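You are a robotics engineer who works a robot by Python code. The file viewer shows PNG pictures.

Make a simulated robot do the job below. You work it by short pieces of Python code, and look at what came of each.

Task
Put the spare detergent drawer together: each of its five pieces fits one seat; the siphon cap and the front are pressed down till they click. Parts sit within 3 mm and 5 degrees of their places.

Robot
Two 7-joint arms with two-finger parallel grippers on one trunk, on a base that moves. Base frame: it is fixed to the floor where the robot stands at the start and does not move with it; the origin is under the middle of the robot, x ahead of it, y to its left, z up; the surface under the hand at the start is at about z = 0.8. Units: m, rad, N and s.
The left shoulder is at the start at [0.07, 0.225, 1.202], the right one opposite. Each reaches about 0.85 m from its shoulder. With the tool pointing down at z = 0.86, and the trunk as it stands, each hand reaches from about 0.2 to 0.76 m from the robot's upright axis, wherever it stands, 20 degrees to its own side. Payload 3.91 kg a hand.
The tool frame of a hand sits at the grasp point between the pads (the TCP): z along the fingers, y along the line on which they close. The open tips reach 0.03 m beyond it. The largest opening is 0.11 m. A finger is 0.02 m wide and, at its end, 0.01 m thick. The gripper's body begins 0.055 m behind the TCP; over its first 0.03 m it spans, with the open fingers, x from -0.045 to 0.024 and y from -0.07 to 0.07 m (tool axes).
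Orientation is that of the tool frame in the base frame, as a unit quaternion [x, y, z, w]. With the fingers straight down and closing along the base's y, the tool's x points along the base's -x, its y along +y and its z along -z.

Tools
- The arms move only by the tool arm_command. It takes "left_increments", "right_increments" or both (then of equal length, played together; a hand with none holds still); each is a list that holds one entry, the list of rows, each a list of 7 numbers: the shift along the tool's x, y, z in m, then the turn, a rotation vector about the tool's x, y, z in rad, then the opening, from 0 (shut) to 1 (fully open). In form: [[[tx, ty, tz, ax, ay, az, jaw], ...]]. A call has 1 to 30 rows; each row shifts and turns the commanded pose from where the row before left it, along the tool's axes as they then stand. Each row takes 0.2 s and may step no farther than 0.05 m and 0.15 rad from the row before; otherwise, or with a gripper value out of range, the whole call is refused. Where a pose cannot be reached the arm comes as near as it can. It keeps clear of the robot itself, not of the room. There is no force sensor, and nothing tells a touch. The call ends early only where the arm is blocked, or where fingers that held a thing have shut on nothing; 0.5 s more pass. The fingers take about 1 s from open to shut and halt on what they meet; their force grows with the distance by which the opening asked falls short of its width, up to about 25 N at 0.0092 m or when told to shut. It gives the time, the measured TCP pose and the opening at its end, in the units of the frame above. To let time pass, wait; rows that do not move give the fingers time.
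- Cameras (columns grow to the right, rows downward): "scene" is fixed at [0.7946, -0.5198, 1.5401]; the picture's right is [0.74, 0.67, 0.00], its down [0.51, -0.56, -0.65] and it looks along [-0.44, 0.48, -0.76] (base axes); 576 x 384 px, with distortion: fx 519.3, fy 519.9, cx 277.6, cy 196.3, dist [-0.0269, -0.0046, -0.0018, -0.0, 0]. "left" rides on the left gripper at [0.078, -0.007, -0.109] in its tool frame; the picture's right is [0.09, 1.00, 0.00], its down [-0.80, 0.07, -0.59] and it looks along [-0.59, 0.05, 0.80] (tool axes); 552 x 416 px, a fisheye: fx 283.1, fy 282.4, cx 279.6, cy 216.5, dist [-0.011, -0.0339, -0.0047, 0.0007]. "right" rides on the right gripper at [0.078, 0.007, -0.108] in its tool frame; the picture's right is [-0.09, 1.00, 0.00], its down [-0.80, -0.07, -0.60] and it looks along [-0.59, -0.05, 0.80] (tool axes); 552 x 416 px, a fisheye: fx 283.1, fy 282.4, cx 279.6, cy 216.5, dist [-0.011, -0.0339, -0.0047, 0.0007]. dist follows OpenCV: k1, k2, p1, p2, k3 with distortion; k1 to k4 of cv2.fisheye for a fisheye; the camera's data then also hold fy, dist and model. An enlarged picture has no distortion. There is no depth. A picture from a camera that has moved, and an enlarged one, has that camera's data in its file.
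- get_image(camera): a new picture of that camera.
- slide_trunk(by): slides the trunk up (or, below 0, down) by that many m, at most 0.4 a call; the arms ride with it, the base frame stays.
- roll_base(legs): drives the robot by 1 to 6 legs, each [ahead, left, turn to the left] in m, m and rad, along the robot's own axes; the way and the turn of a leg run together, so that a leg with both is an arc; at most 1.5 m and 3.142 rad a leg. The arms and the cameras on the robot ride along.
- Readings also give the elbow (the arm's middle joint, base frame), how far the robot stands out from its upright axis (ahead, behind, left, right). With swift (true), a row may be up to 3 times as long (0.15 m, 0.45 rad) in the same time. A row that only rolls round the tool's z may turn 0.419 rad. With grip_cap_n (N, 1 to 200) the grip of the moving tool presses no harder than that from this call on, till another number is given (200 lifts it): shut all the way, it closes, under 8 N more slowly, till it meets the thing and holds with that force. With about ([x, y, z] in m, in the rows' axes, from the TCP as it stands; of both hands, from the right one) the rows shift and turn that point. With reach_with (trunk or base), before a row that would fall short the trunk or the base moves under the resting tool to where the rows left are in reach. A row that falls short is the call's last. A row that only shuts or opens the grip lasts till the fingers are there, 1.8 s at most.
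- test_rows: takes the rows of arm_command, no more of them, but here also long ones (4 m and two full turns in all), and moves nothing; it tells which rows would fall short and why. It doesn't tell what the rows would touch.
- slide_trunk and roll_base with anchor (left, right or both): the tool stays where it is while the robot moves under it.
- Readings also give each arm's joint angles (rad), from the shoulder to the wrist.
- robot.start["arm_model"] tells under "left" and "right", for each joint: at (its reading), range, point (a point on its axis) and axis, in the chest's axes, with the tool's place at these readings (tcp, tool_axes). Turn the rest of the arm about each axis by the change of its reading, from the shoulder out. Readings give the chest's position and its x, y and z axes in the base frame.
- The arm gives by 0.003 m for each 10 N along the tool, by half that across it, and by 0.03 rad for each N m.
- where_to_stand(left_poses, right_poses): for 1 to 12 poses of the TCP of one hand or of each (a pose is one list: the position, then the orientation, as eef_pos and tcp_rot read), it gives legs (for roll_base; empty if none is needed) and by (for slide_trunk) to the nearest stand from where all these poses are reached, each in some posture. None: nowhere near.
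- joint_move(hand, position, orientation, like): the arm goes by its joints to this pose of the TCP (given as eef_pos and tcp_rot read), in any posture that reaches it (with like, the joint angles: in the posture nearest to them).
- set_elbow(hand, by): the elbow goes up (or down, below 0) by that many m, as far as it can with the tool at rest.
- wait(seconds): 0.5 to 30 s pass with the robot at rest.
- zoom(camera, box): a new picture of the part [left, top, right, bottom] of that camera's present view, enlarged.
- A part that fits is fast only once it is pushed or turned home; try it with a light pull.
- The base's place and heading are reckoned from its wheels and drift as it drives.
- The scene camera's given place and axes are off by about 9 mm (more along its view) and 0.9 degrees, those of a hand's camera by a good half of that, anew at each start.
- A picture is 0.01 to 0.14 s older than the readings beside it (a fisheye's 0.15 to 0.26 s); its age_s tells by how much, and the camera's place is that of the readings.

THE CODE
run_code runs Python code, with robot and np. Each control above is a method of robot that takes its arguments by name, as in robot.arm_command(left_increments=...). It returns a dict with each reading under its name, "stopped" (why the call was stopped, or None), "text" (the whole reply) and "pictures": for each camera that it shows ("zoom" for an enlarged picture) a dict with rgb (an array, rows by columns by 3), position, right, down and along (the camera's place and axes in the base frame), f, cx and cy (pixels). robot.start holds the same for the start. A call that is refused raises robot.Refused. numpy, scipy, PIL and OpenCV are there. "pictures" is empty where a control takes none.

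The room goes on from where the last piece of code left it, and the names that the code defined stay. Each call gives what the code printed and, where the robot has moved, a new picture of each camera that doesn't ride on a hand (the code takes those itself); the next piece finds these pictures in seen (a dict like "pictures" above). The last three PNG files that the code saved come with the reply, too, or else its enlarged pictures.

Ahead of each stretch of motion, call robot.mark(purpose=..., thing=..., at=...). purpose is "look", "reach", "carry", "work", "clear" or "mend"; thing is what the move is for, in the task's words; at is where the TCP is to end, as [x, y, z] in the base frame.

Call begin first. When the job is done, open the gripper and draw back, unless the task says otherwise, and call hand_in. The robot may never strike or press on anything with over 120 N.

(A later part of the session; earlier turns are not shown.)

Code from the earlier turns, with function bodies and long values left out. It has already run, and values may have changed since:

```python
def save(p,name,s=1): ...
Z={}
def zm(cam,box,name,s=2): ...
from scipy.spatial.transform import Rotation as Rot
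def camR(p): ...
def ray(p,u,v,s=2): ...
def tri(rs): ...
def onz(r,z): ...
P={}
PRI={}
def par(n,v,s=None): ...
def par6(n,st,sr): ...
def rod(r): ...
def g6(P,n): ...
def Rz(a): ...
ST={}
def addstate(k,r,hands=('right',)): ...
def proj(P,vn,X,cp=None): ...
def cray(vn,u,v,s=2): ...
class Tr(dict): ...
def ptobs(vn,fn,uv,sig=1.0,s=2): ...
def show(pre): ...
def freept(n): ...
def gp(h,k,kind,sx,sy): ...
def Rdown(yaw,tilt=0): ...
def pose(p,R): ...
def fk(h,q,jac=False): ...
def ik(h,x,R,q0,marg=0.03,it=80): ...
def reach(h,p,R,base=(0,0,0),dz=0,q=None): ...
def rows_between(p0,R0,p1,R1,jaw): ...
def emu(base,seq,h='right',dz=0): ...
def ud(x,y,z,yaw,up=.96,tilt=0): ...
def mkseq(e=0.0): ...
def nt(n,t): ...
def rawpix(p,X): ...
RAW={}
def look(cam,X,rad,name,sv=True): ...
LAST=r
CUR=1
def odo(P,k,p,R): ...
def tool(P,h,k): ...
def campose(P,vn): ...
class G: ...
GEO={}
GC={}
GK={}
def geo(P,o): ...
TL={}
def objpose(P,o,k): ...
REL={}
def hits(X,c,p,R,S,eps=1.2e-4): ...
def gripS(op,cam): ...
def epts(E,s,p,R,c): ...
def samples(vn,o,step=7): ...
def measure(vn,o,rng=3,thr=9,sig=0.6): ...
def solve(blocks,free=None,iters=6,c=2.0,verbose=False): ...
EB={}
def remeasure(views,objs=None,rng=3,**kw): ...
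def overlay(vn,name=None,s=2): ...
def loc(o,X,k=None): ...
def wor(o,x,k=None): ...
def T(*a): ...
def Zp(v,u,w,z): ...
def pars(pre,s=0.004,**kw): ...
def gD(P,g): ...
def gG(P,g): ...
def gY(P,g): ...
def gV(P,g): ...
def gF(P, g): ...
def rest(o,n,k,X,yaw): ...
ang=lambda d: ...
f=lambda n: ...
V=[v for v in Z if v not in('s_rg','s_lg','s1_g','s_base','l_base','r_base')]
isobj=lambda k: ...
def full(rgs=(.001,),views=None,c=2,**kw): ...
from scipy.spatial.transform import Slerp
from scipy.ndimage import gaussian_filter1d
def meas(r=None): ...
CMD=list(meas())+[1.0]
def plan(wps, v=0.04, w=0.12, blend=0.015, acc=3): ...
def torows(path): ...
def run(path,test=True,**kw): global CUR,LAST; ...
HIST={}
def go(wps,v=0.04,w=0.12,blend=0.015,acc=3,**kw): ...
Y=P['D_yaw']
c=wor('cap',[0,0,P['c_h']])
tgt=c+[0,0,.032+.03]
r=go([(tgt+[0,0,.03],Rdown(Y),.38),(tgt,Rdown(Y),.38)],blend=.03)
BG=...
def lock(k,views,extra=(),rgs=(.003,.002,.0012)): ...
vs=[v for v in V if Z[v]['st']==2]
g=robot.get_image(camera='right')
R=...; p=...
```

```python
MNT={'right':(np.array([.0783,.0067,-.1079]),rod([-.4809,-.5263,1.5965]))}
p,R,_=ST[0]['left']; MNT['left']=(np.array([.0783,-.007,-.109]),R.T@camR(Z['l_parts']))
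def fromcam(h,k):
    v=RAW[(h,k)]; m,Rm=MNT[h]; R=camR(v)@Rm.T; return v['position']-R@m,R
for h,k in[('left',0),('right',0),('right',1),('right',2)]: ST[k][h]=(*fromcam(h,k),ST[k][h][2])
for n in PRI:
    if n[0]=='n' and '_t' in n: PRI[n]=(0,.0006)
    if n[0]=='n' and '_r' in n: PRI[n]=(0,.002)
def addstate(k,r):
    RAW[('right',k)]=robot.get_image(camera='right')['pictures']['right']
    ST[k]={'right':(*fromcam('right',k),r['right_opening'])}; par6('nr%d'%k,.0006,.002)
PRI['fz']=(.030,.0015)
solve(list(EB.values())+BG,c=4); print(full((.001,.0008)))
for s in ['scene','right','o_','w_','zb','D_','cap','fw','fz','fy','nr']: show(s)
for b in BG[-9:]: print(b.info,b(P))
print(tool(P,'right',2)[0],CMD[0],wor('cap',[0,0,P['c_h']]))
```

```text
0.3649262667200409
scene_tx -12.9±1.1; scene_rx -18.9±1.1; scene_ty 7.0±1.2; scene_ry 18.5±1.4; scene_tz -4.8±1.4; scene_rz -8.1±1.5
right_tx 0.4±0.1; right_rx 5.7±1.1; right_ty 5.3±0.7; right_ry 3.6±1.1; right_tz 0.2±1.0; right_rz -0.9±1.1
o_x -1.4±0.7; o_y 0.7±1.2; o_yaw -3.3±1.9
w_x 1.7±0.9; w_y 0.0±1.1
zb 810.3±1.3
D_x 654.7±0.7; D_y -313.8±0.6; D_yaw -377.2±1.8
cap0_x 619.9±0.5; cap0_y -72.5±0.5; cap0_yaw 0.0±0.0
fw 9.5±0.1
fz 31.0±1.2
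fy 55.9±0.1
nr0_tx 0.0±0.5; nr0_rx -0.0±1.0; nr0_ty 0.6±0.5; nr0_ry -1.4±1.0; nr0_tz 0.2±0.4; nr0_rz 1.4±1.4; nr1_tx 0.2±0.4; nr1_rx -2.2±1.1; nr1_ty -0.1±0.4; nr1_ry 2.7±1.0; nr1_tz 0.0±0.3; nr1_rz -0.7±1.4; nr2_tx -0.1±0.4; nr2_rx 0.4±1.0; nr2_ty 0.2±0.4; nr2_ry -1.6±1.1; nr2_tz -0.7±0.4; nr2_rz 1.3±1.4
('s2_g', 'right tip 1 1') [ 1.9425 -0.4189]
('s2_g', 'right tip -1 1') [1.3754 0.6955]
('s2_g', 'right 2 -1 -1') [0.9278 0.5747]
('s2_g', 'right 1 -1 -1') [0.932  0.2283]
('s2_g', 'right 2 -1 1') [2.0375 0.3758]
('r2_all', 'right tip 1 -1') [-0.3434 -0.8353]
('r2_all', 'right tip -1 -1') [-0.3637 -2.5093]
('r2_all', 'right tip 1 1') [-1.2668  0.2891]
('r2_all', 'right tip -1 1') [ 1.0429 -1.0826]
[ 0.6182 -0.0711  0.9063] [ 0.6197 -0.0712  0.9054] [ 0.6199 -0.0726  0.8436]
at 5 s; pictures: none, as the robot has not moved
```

```python
Y=P['D_yaw']; c=wor('cap',[0,0,P['c_h']]); tgt=c+[.0007,0,P['fz']-.019]; Rg=Rdown(Y+.12)
path=plan([(tgt,Rg,.30)],v=.025,acc=2); path+=[(tgt,Rg,0.0)]
r=run(path)
look('right',c-[0,0,.01],.035,'r3_cap'); look('right',c+[-.02,-.03,0],.11,'r3_all',0); look('scene',c+[0,0,.01],.052,'s3_g'); V+=['r3_cap','r3_all','s3_g']
```

```text
st 3 rows 5 t 7.4 stop None pos [ 0.6197 -0.0727  0.8562] err mm [-0.9 -0.1  0.5] rot mrad [ 5.9 -0.8  0.5] open 0.0161 q [-0.723, 2.005, 0.215, 1.916, -0.939, 0.126, 2.896] [0.0808, 0.1083, 0.471] [0.085, 0.1097, 1.2005]
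Traceback (most recent call last):
  File "code23", line 4, in <module>
    look('right',c-[0,0,.01],.035,'r3_cap'); look('right',c+[-.02,-.03,0],.11,'r3_all',0); look('scene',c+[0,0,.01],.052,'s3_g'); V+=['r3_cap','r3_all','s3_g']
                                             ~~~~^^^^^^^^^^^^^^^^^^^^^^^^^^^^^^^^^^^^^^^^
  File "code13", line 15, in look
    z=robot.zoom(camera=cam,box=[int(round(x)) for x in (c[0]-w,c[1]-h,c[0]+w,c[1]+h)])['pictures']['zoom']
      ~~~~~~~~~~^^^^^^^^^^^^^^^^^^^^^^^^^^^^^^^^^^^^^^^^^^^^^^^^^^^^^^^^^^^^^^^^^^^^^^^
Refused: -11 is not a number from 0 to 416
at 7 s; pictures: scene, r3_cap.png
```

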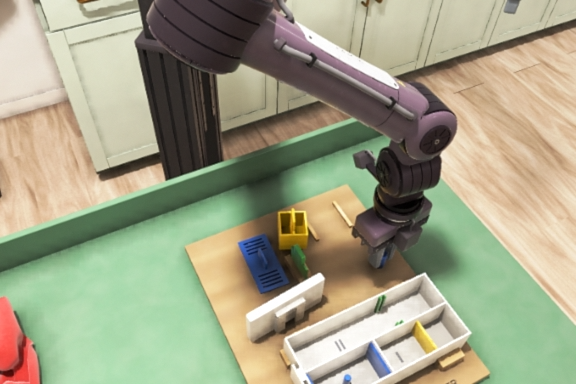

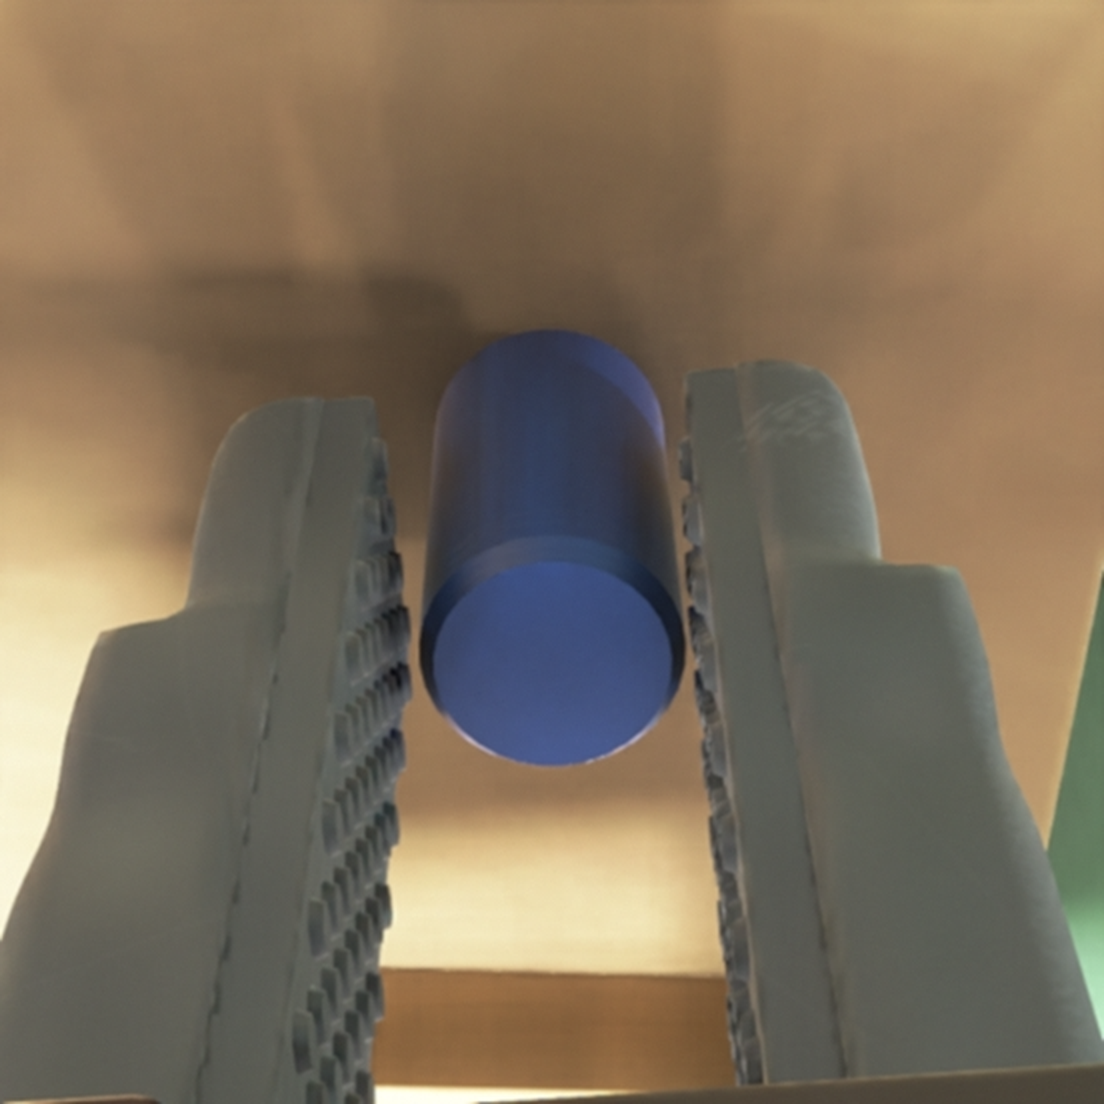

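```python
def look(cam,X,rad,name,sv=False):
    if (cam,CUR) not in RAW: RAW[(cam,CUR)]=robot.get_image(camera=cam)['pictures'][cam]
    p=dict(RAW[(cam,CUR)]); R=camR(p); t,dR=g6(P,cam); p['position']=p['position']+R@t; R=R@dR; p['right'],p['down'],p['along']=R.T
    c=rawpix(p,X); h=min(190,max(12,p['f']*np.arctan(rad/np.linalg.norm(np.array(X)-p['position'])))); Hh,W=p['rgb'].shape[:2]
    w=h*(1.5 if cam=='scene' else 1)
    c[0]=np.clip(c[0],w,W-w); c[1]=np.clip(c[1],h,Hh-h)
    z=robot.zoom(camera=cam,box=[int(round(x)) for x in (c[0]-w,c[1]-h,c[0]+w,c[1]+h)])['pictures']['zoom']
    name='%s%d_%s'%(cam[0],CUR,name); z['cam']=cam;z['st']=CUR;Z[name]=z
    if name not in V: V.append(name)
    if cam!='scene' and np.abs(z['position']-RAW[(cam,CUR)]['position']).max()>1.5e-4: print('pose changed',name,z['position']-RAW[(cam,CUR)]['position'])
    if sv: save(z,name+'.png',2)
    return name
def attach(o,n,kind,k=None,pose_=None,st=.003,sr=.03):
    k=CUR if k is None else k
    p,R=pose_ or objpose(P,o,k); q,Q=tool(P,'right',k) if kind=='held' else objpose(P,'D',k)
    REL[n]=(Q.T@(p-q),Q.T@R); par6(n,st,sr); TL[o]=[e for e in TL[o] if e[0]<k]+[(k,kind,n)]
    if o=='cap': PRI[n+'_rz']=(0,1e-5)
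def views(k=None): return [v for v in V if Z[v]['st']==(CUR if k is None else k)]
def inD(o,k=None):
    k=CUR if k is None else k
    p,R=objpose(P,o,k); q,Q=objpose(P,'D',k); R=Q.T@R
    print(o,'in drawer mm',np.round(Q.T@(p-q)*1000,2),'yaw deg %.2f'%np.degrees(np.arctan2(R[1,0],R[0,0])),'lean deg (x,y)',np.round(np.degrees(R[:2,2]),2))
def inT(o,k=None):
    k=CUR if k is None else k
    p,R=objpose(P,o,k); q,Q=tool(P,'right',k); R=Q.T@R
    print(o,'in tool mm',np.round(Q.T@(p-q)*1000,2),'yaw deg %.2f'%np.degrees(np.arctan2(R[1,0],R[0,0])),'lean deg (x,y)',np.round(np.degrees(R[:2,2]),2))
V.append('r3_cap'); look('right',c+[-.02,-.03,0],.13,'all'); look('scene',c+[0,0,.01],.052,'g'); look('right',c-[0,0,.01],.035,'cap')
attach('cap','capH','held'); lock(3,views(),('capH',),rgs=(.002,.0015,.001))
solve(list(EB.values())+BG); print(full((.0008,),views())); show(('nr3','zb','D_')); inT('cap');inD('cap');inD('cap',2)
print(tool(P,'right',3)[0]-CMD[0],ST[3]['right'][0]-CMD[0])
for v in views(): overlay(v)
```

```text
lock 0.5676318403215603
nr3_tx -0.3±0.1; nr3_rx 0.5±0.9; nr3_ty 0.4±0.1; nr3_ry -0.1±1.5; nr3_tz -1.2±0.2; nr3_rz 3.0±0.9; capH_tx 0.3±0.1; capH_rx -4.4±1.3; capH_ty -0.4±0.0; capH_ry -0.9±1.5; capH_tz 1.2±0.1; capH_rz -0.0±0.0
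0.3684204304821779
zb 810.6±1.2; D_x 654.6±0.6; D_y -313.7±0.5; D_yaw -377.8±1.7; nr3_tx -0.2±0.4; nr3_rx 0.5±1.1; nr3_ty 0.2±0.4; nr3_ry 0.1±1.3; nr3_tz -0.8±0.4; nr3_rz 1.5±1.3
cap in tool mm [-1.5   0.49 46.15] yaw deg 165.25 lean deg (x,y) [0.14 0.41]
cap in drawer mm [-121.13  211.24    0.07] yaw deg 21.73 lean deg (x,y) [-0.13  0.17]
cap in drawer mm [-121.15  211.3    -0.  ] yaw deg 21.65 lean deg (x,y) [-0.  0.]
[-0.0022 -0.0004  0.0013] [-0.0021 -0.0006  0.0022]
at 7 s; pictures: ov_r3_cap.png, ov_r3_all.png, ov_s3_g.png
```

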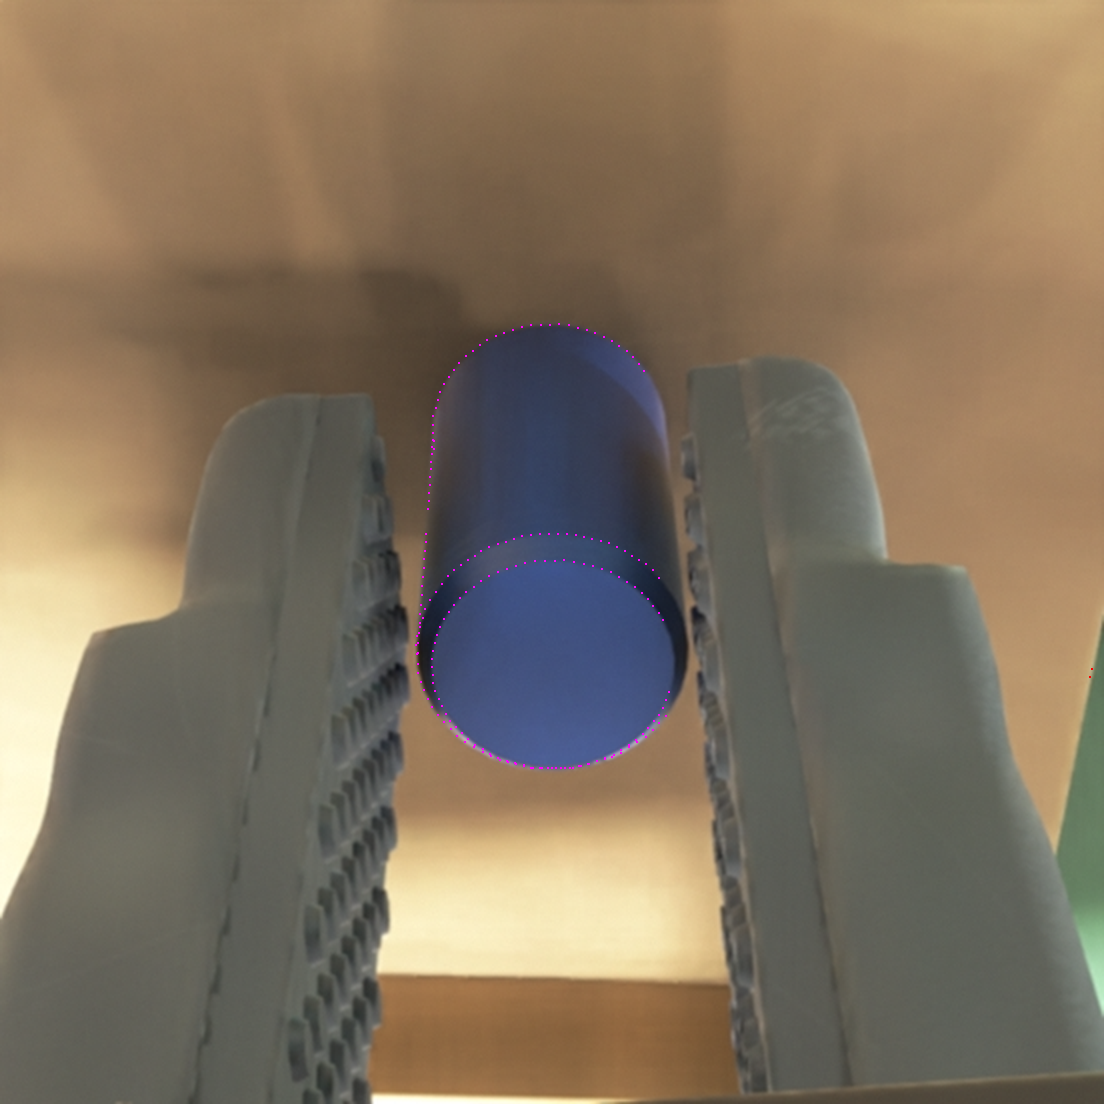

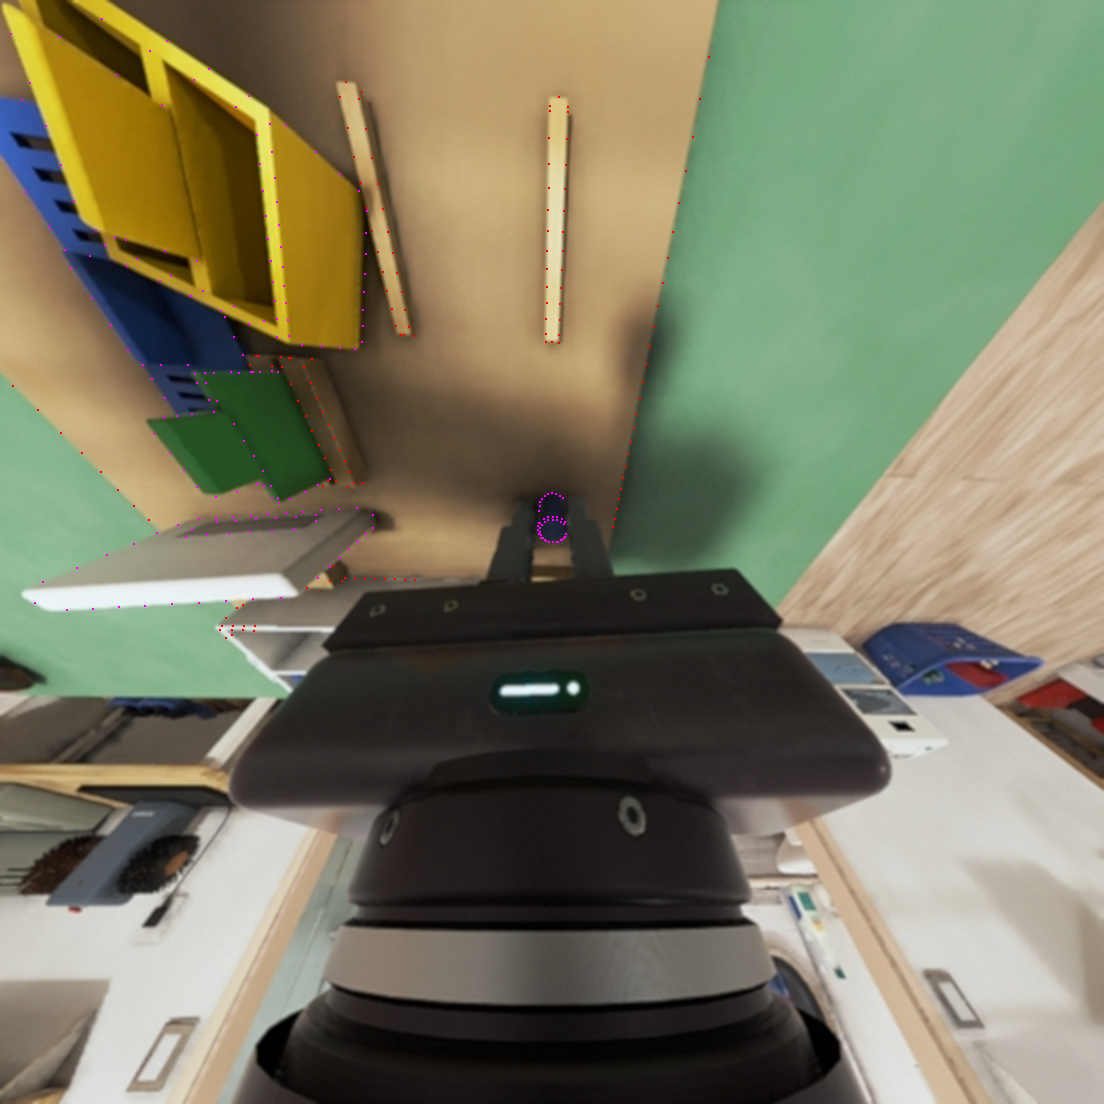

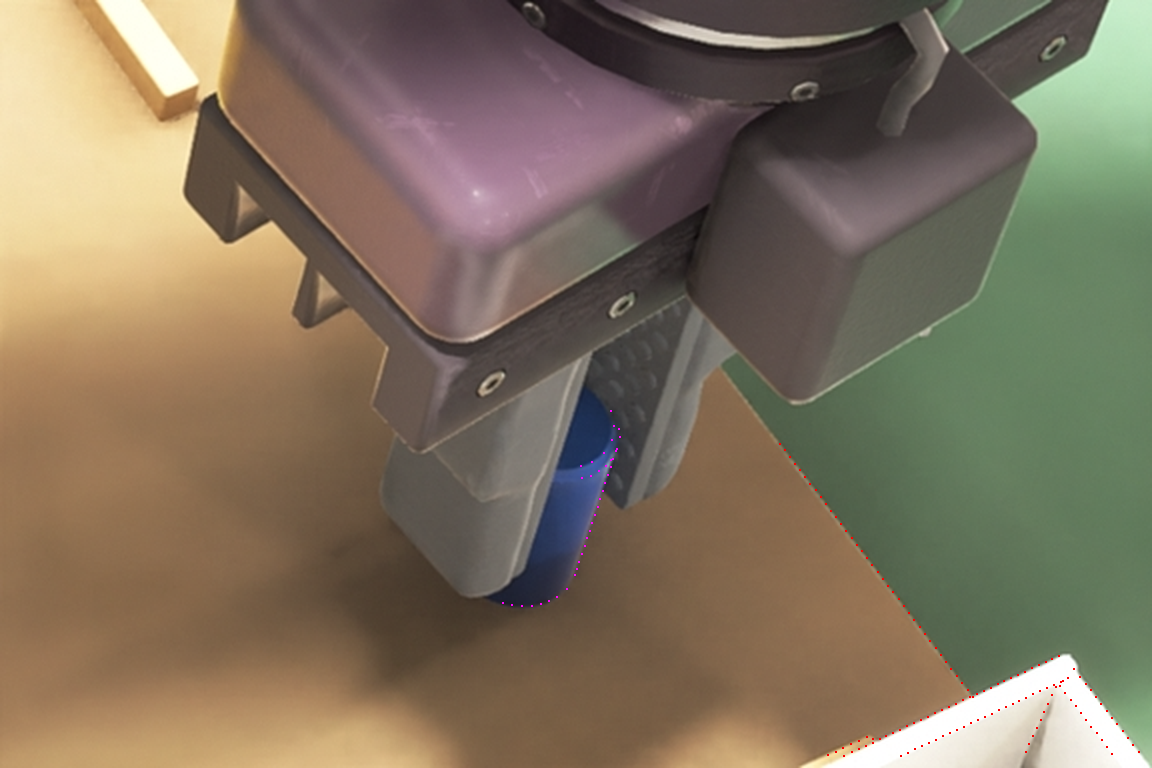

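```python
def rebase(): CMD[:2]=tool(P,'right',CUR)
def toolfor(o,x,yawdeg,Rl=None):
    q,Q=objpose(P,'D',CUR); pd=q+Q@(np.array(x)/1000); Rd=Q@(Rl if Rl is not None else np.eye(3))@Rz(np.radians(yawdeg))
    p,R=objpose(P,o,CUR); t,T_=tool(P,'right',CUR); D=Rd@R.T
    return pd+D@(t-p),D@T_
rebase(); px,py=P['d_px']*1000,P['d_py']*1000; print(px,py)
p1,R1=toolfor('cap',[px,py,38.5],14.85); ph,_=toolfor('cap',[px,py,80],14.85)
robot.mark(purpose='carry',thing='siphon cap',at=list(map(float,p1)))
r=go([(np.r_[CMD[0][:2],ph[2]],CMD[1],0),(ph,R1,0),(p1,R1,0)],v=.032,blend=.025,acc=4)
if r:
    c=wor('D',[px/1e3,py/1e3,.04]); look('right',c,.035,'near',1); look('right',wor('D',[-.02,.06,.04]),.09,'all',1); look('scene',c,.06,'g',1)
    lock(CUR,views()); inD('cap')
```

```text
26.772277254400908 56.08661576647759
st 4 rows 14 t 11.3 stop None pos [ 0.701  -0.2716  0.896 ] err mm [2.4 0.2 0.9] rot mrad [-4.8  1.8 -0.2] open 0.0155 q [-0.435, 1.848, -0.047, 1.356, -1.127, 0.351, 2.342] [0.0808, 0.1083, 0.471] [0.0846, 0.1096, 1.2013]
lock 0.5411658044413883
nr4_tx -1.3±0.0; nr4_rx 3.3±0.8; nr4_ty 0.5±0.1; nr4_ry 0.3±0.6; nr4_tz -0.5±0.1; nr4_rz -0.5±0.2
cap in drawer mm [27.52 56.8  39.57] yaw deg 14.87 lean deg (x,y) [0.03 0.24]
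at 11 s; pictures: scene, r4_near.png, r4_all.png, s4_g.png
```

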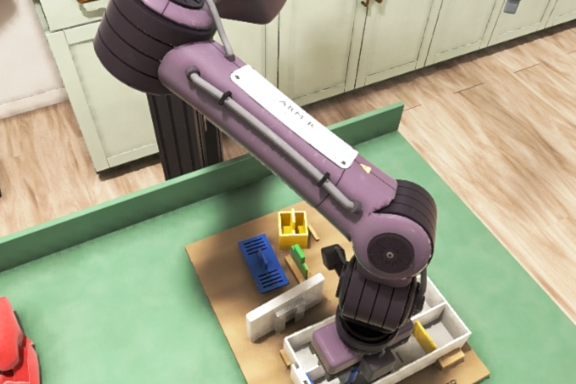

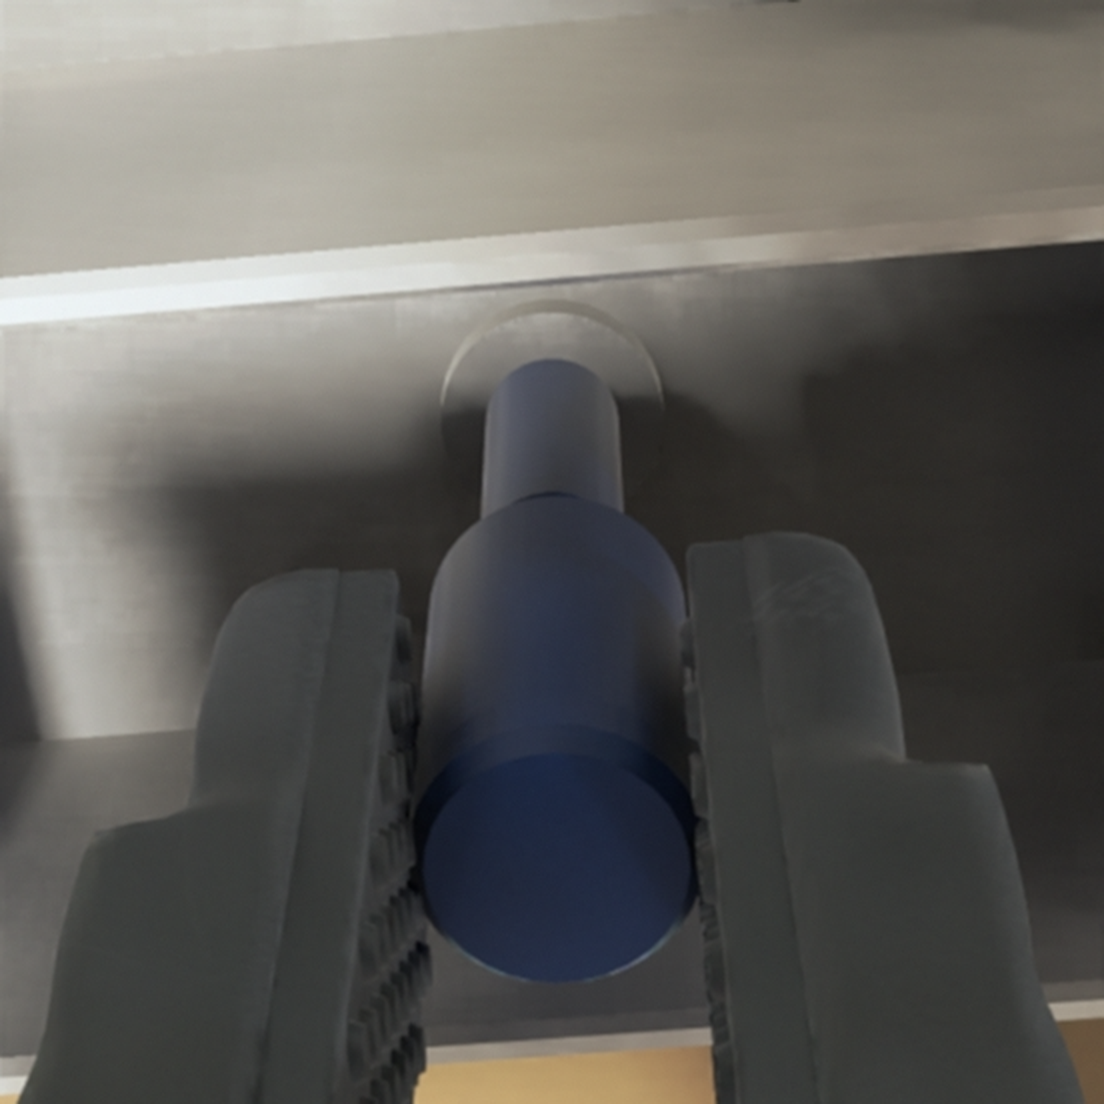

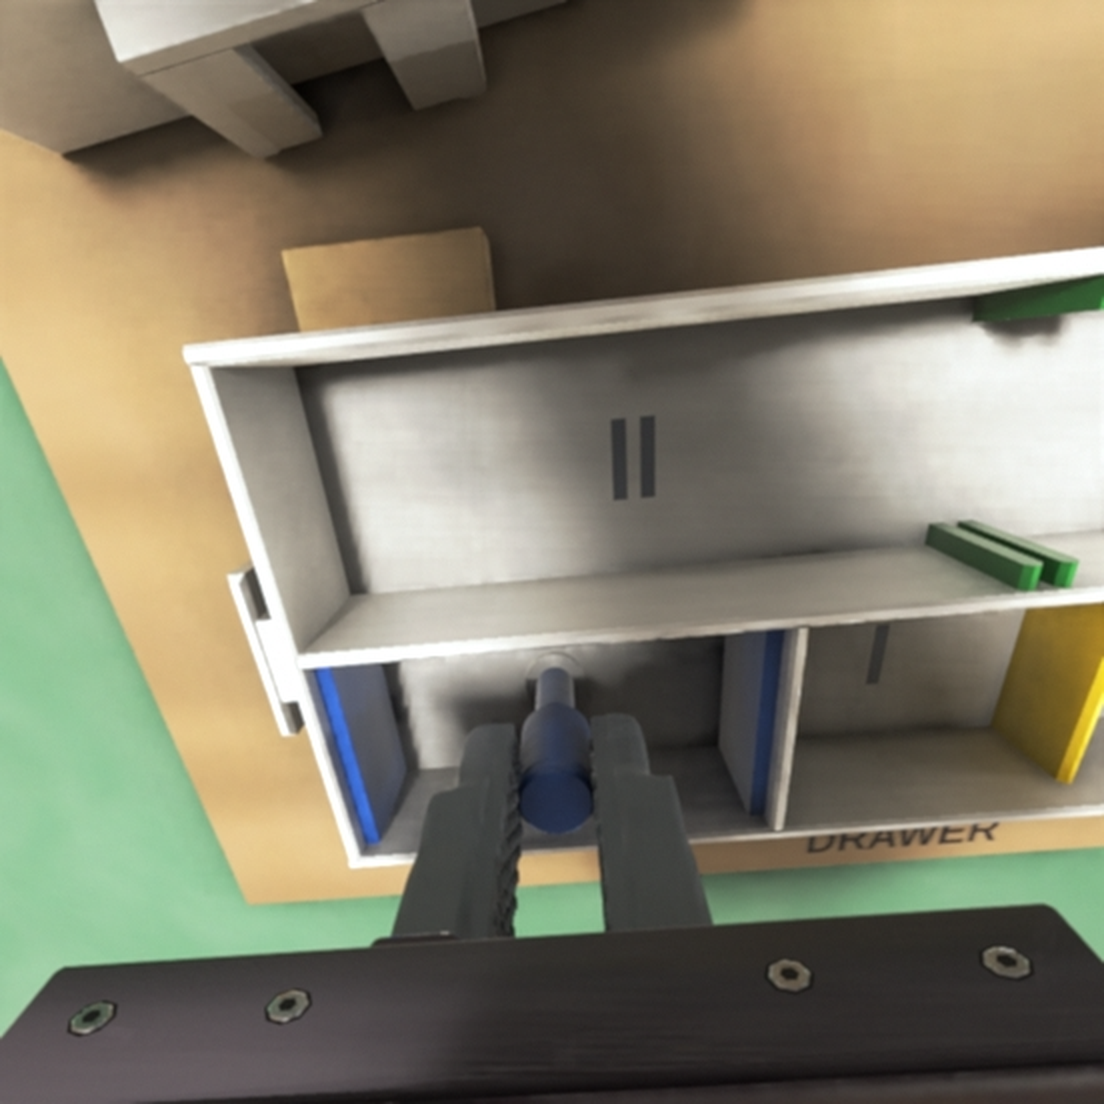

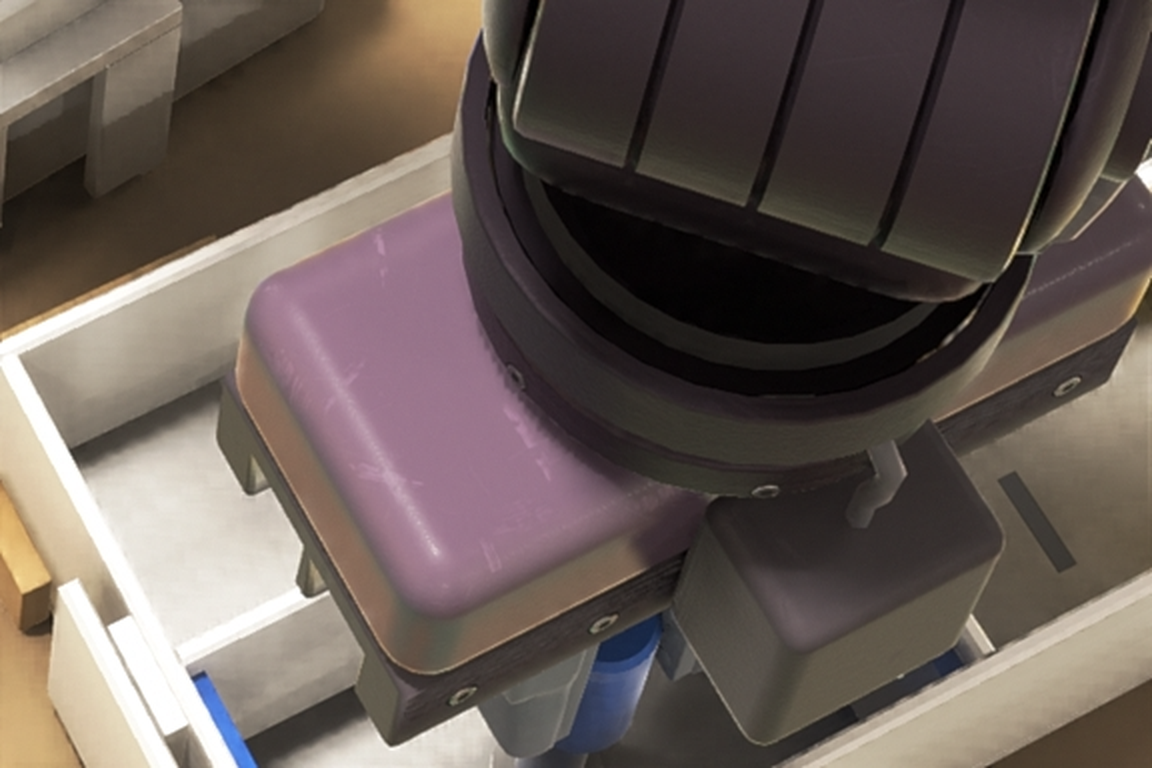

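```python
pars('d_',.002,dr=8.3,dh=6.3)
def gD2(P,g):
    gD(P,g); g.circle(P['d_px'],P['d_py'],P['d_dh'],P['d_dr']); g.circle(P['d_px'],P['d_py'],P['d_dh'],P['d_pr'])
GEO['D']=gD2; GK.pop('D'); GC.clear()
attach('cap','capH4','held',st=.0004,sr=.01)
lock(CUR,views(),('capH4','d_d'),rgs=(.0012,.001)); solve(list(EB.values())+BG); print(full((.0008,.0007),views())); show(('nr4','zb','D_','d_p','d_d','d_k','right')); inT('cap');inD('cap')
print(tool(P,'right',CUR)[0]-CMD[0])
for v in views(): overlay(v)
```

```text
lock 0.47641341923471353
nr4_tx -1.4±0.0; nr4_rx 3.0±0.7; nr4_ty 0.5±0.1; nr4_ry 0.1±0.6; nr4_tz -0.5±0.1; nr4_rz -0.6±0.2; d_dr 8.4±0.0; d_dh 7.2±0.1; capH4_tx 0.2±0.1; capH4_rx 2.4±1.5; capH4_ty -0.5±0.0; capH4_ry -7.8±2.1; capH4_tz -0.7±0.2; capH4_rz 0.0±0.0
0.37196819329576947
right_tx 0.3±0.1; right_rx 5.8±1.0; right_ty 5.7±0.3; right_ry 4.3±1.0; right_tz -0.3±0.4; right_rz -1.3±1.0; zb 811.5±0.5; D_x 655.2±0.4; D_y -313.9±0.4; D_yaw -376.7±1.4; d_ky 186.2±0.2; d_kt 4.0±0.1; d_kh 42.9±0.1; d_kc 1.5±4.0; d_px 26.8±0.0; d_py 56.1±0.1; d_ph 34.2±0.1; d_pr 5.0±0.0; d_pc 1.2±0.0; d_pcz 1.9±0.1; nr4_tx -0.8±0.4; nr4_rx 2.3±1.0; nr4_ty 0.4±0.4; nr4_ry 0.1±1.0; nr4_tz -0.4±0.3; nr4_rz -0.2±1.0; d_dr 8.5±0.0; d_dh 7.4±0.1
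cap in tool mm [-1.85  0.02 46.26] yaw deg 165.25 lean deg (x,y) [0.36 0.09]
cap in drawer mm [27.93 56.31 38.67] yaw deg 14.82 lean deg (x,y) [-0.21 -0.05]
[0.0016 0.0004 0.0012]
at 11 s; pictures: ov_r4_near.png, ov_r4_all.png, ov_s4_g.png
```

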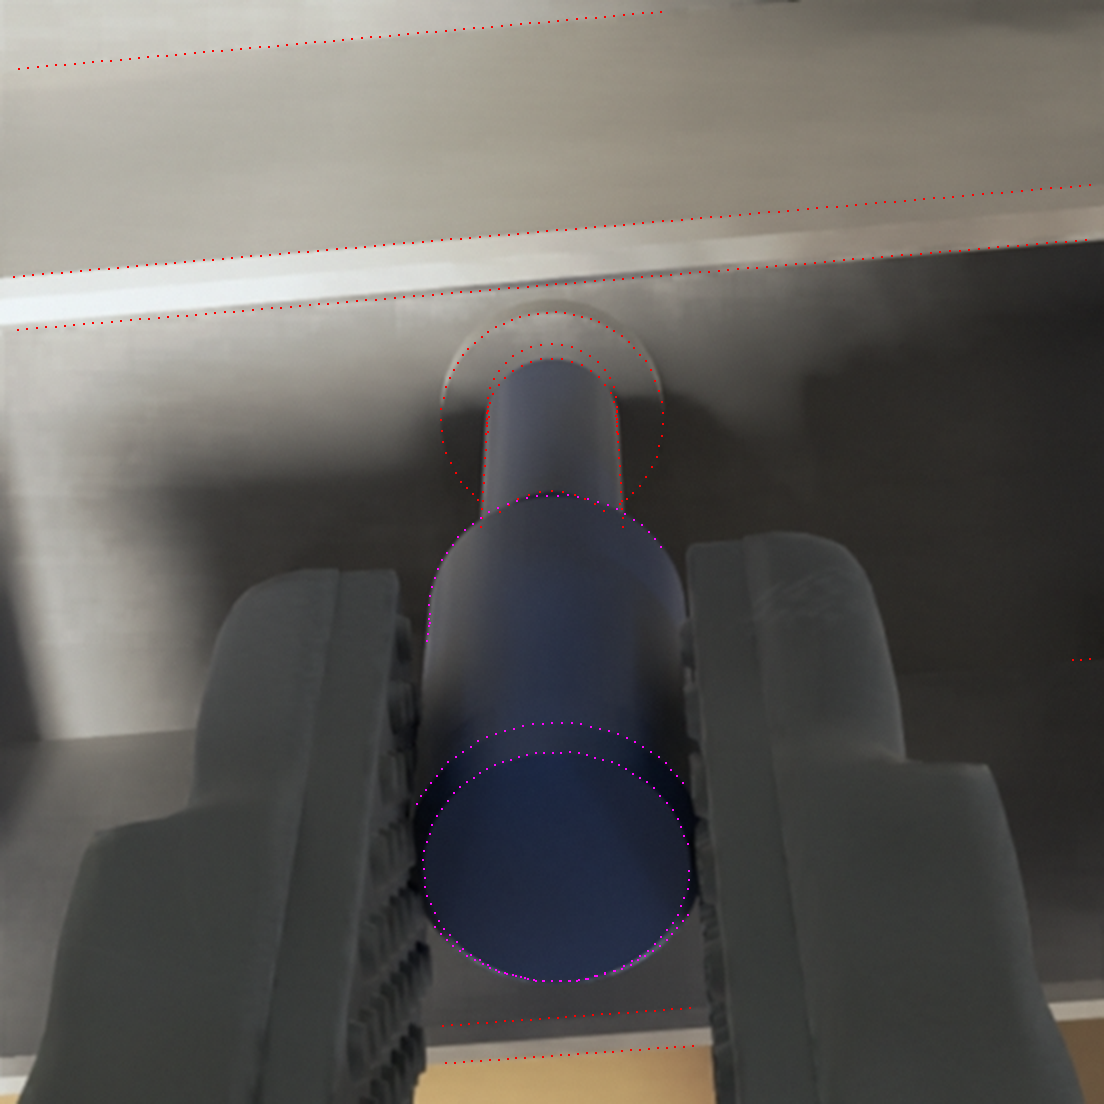

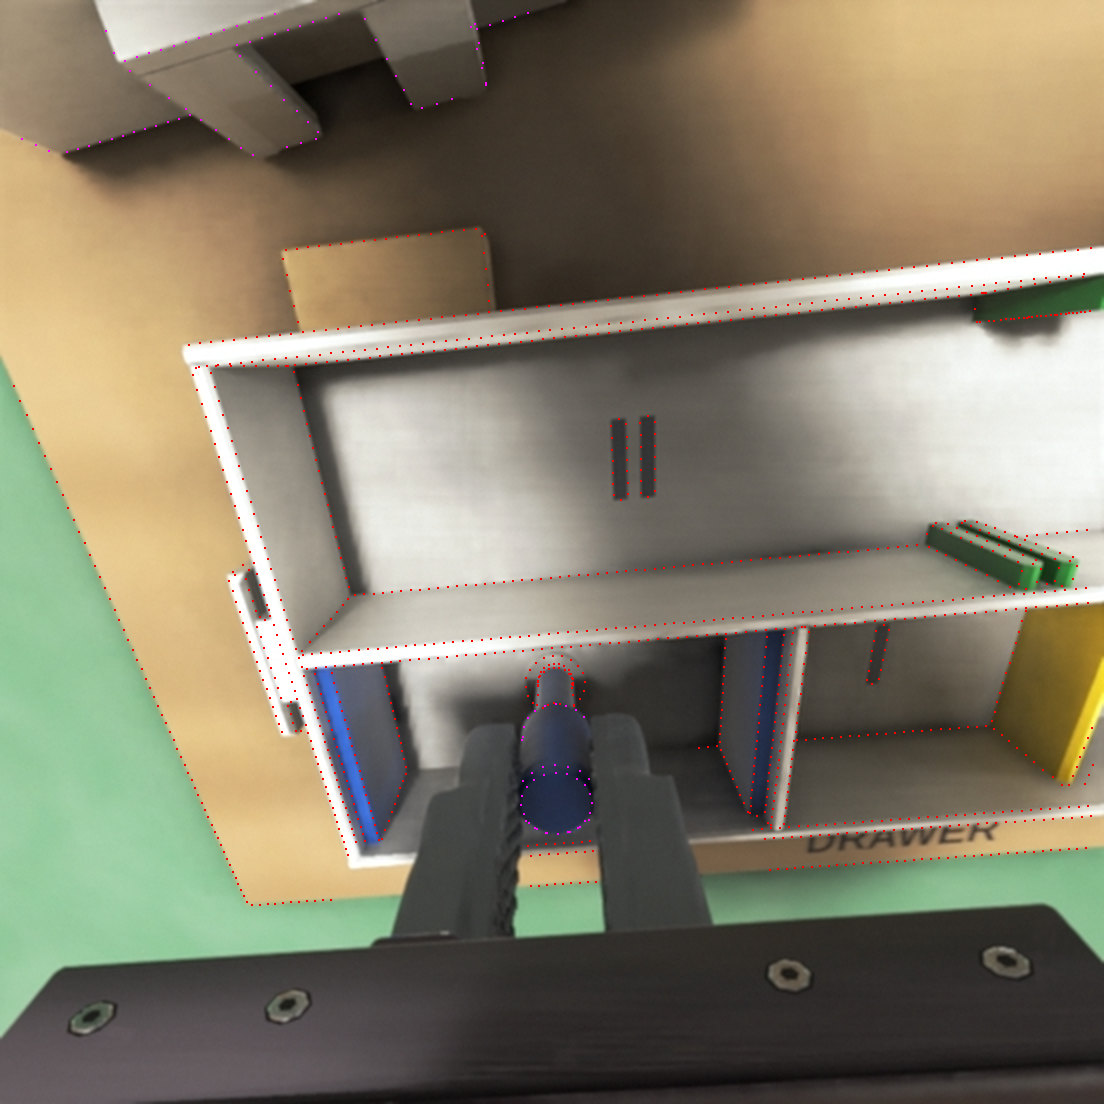

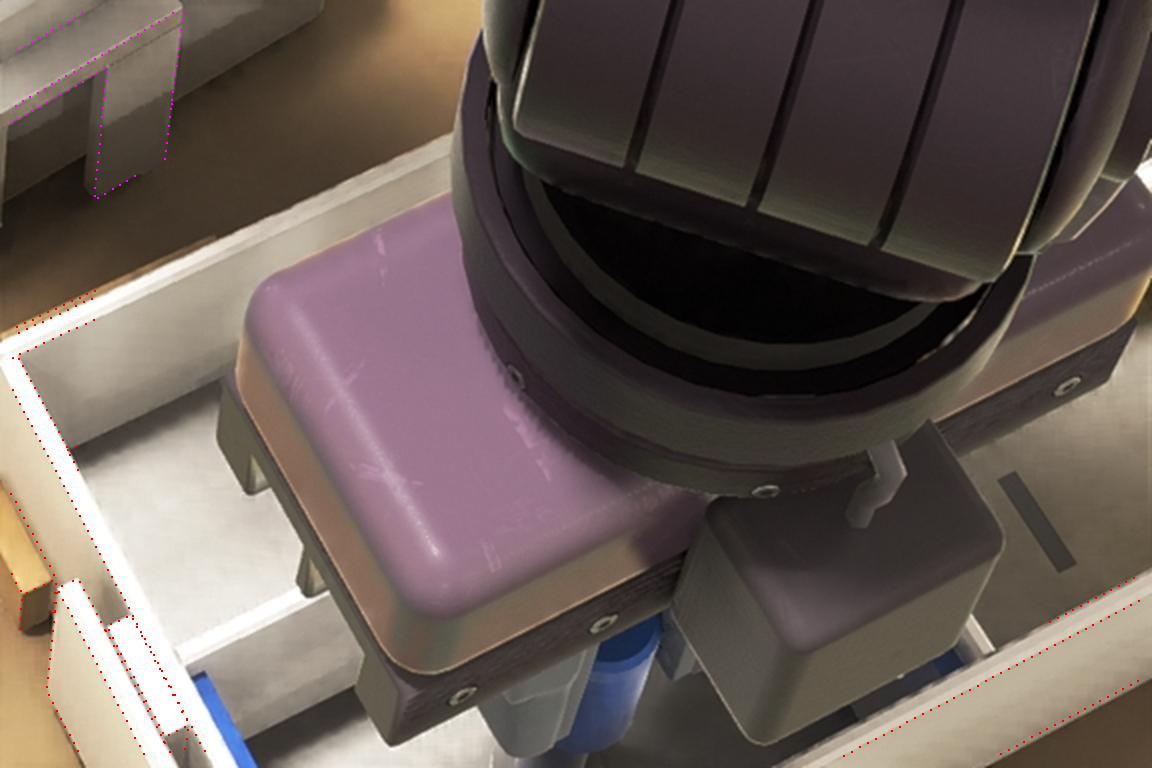

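```python
rebase(); px,py=P['d_px']*1000,P['d_py']*1000
a=toolfor('cap',[px,py,36.5],14.82); b=toolfor('cap',[px,py,22],14.82)
robot.mark(purpose='carry',thing='siphon cap',at=list(map(float,b[0])))
r=go([(*a,0),(*b,0)],v=.005,blend=0,acc=2)
def snapcap(sv=1):
    c=wor('D',[px/1e3,py/1e3,.03]); look('right',c,.04,'near',sv); look('right',wor('D',[-.03,.06,.04]),.08,'all'); look('scene',c,.06,'g',sv)
    n='capH%d'%CUR; attach('cap',n,'held',st=.0006,sr=.01); PRI[n+'_tz']=(0,.004)
    lock(CUR,views(),(n,),rgs=(.003,.002,.0012,.0008)); inD('cap'); inT('cap'); print('tool-cmd',(tool(P,'right',CUR)[0]-CMD[0])*1000)
snapcap(); overlay(views()[0])
```

```text
st 5 rows 5 t 12.5 stop None pos [ 0.6982 -0.2707  0.8788] err mm [-1.   0.5 -0.9] rot mrad [-0.7 -3.8 -0.8] open 0.0155 q [-0.496, 1.834, -0.024, 1.353, -1.086, 0.339, 2.354] [0.0808, 0.1083, 0.471] [0.0847, 0.1096, 1.2013]
lock 0.372748749241886
nr5_tx -0.3±0.0; nr5_rx 2.3±0.7; nr5_ty 0.1±0.0; nr5_ry 2.6±0.5; nr5_tz 1.5±0.0; nr5_rz 0.2±0.2; capH5_tx -0.4±0.1; capH5_rx -1.1±1.6; capH5_ty 0.1±0.1; capH5_ry -2.7±2.2; capH5_tz 1.0±0.2; capH5_rz 0.0±0.0
cap in drawer mm [26.09 55.76 24.45] yaw deg 14.83 lean deg (x,y) [-0.32  0.04]
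cap in tool mm [-1.46  0.05 45.26] yaw deg 165.24 lean deg (x,y) [0.53 0.11]
tool-cmd [-0.5411 -0.2101  1.4453]
at 13 s; pictures: scene, r5_near.png, s5_g.png, ov_r5_near.png
```

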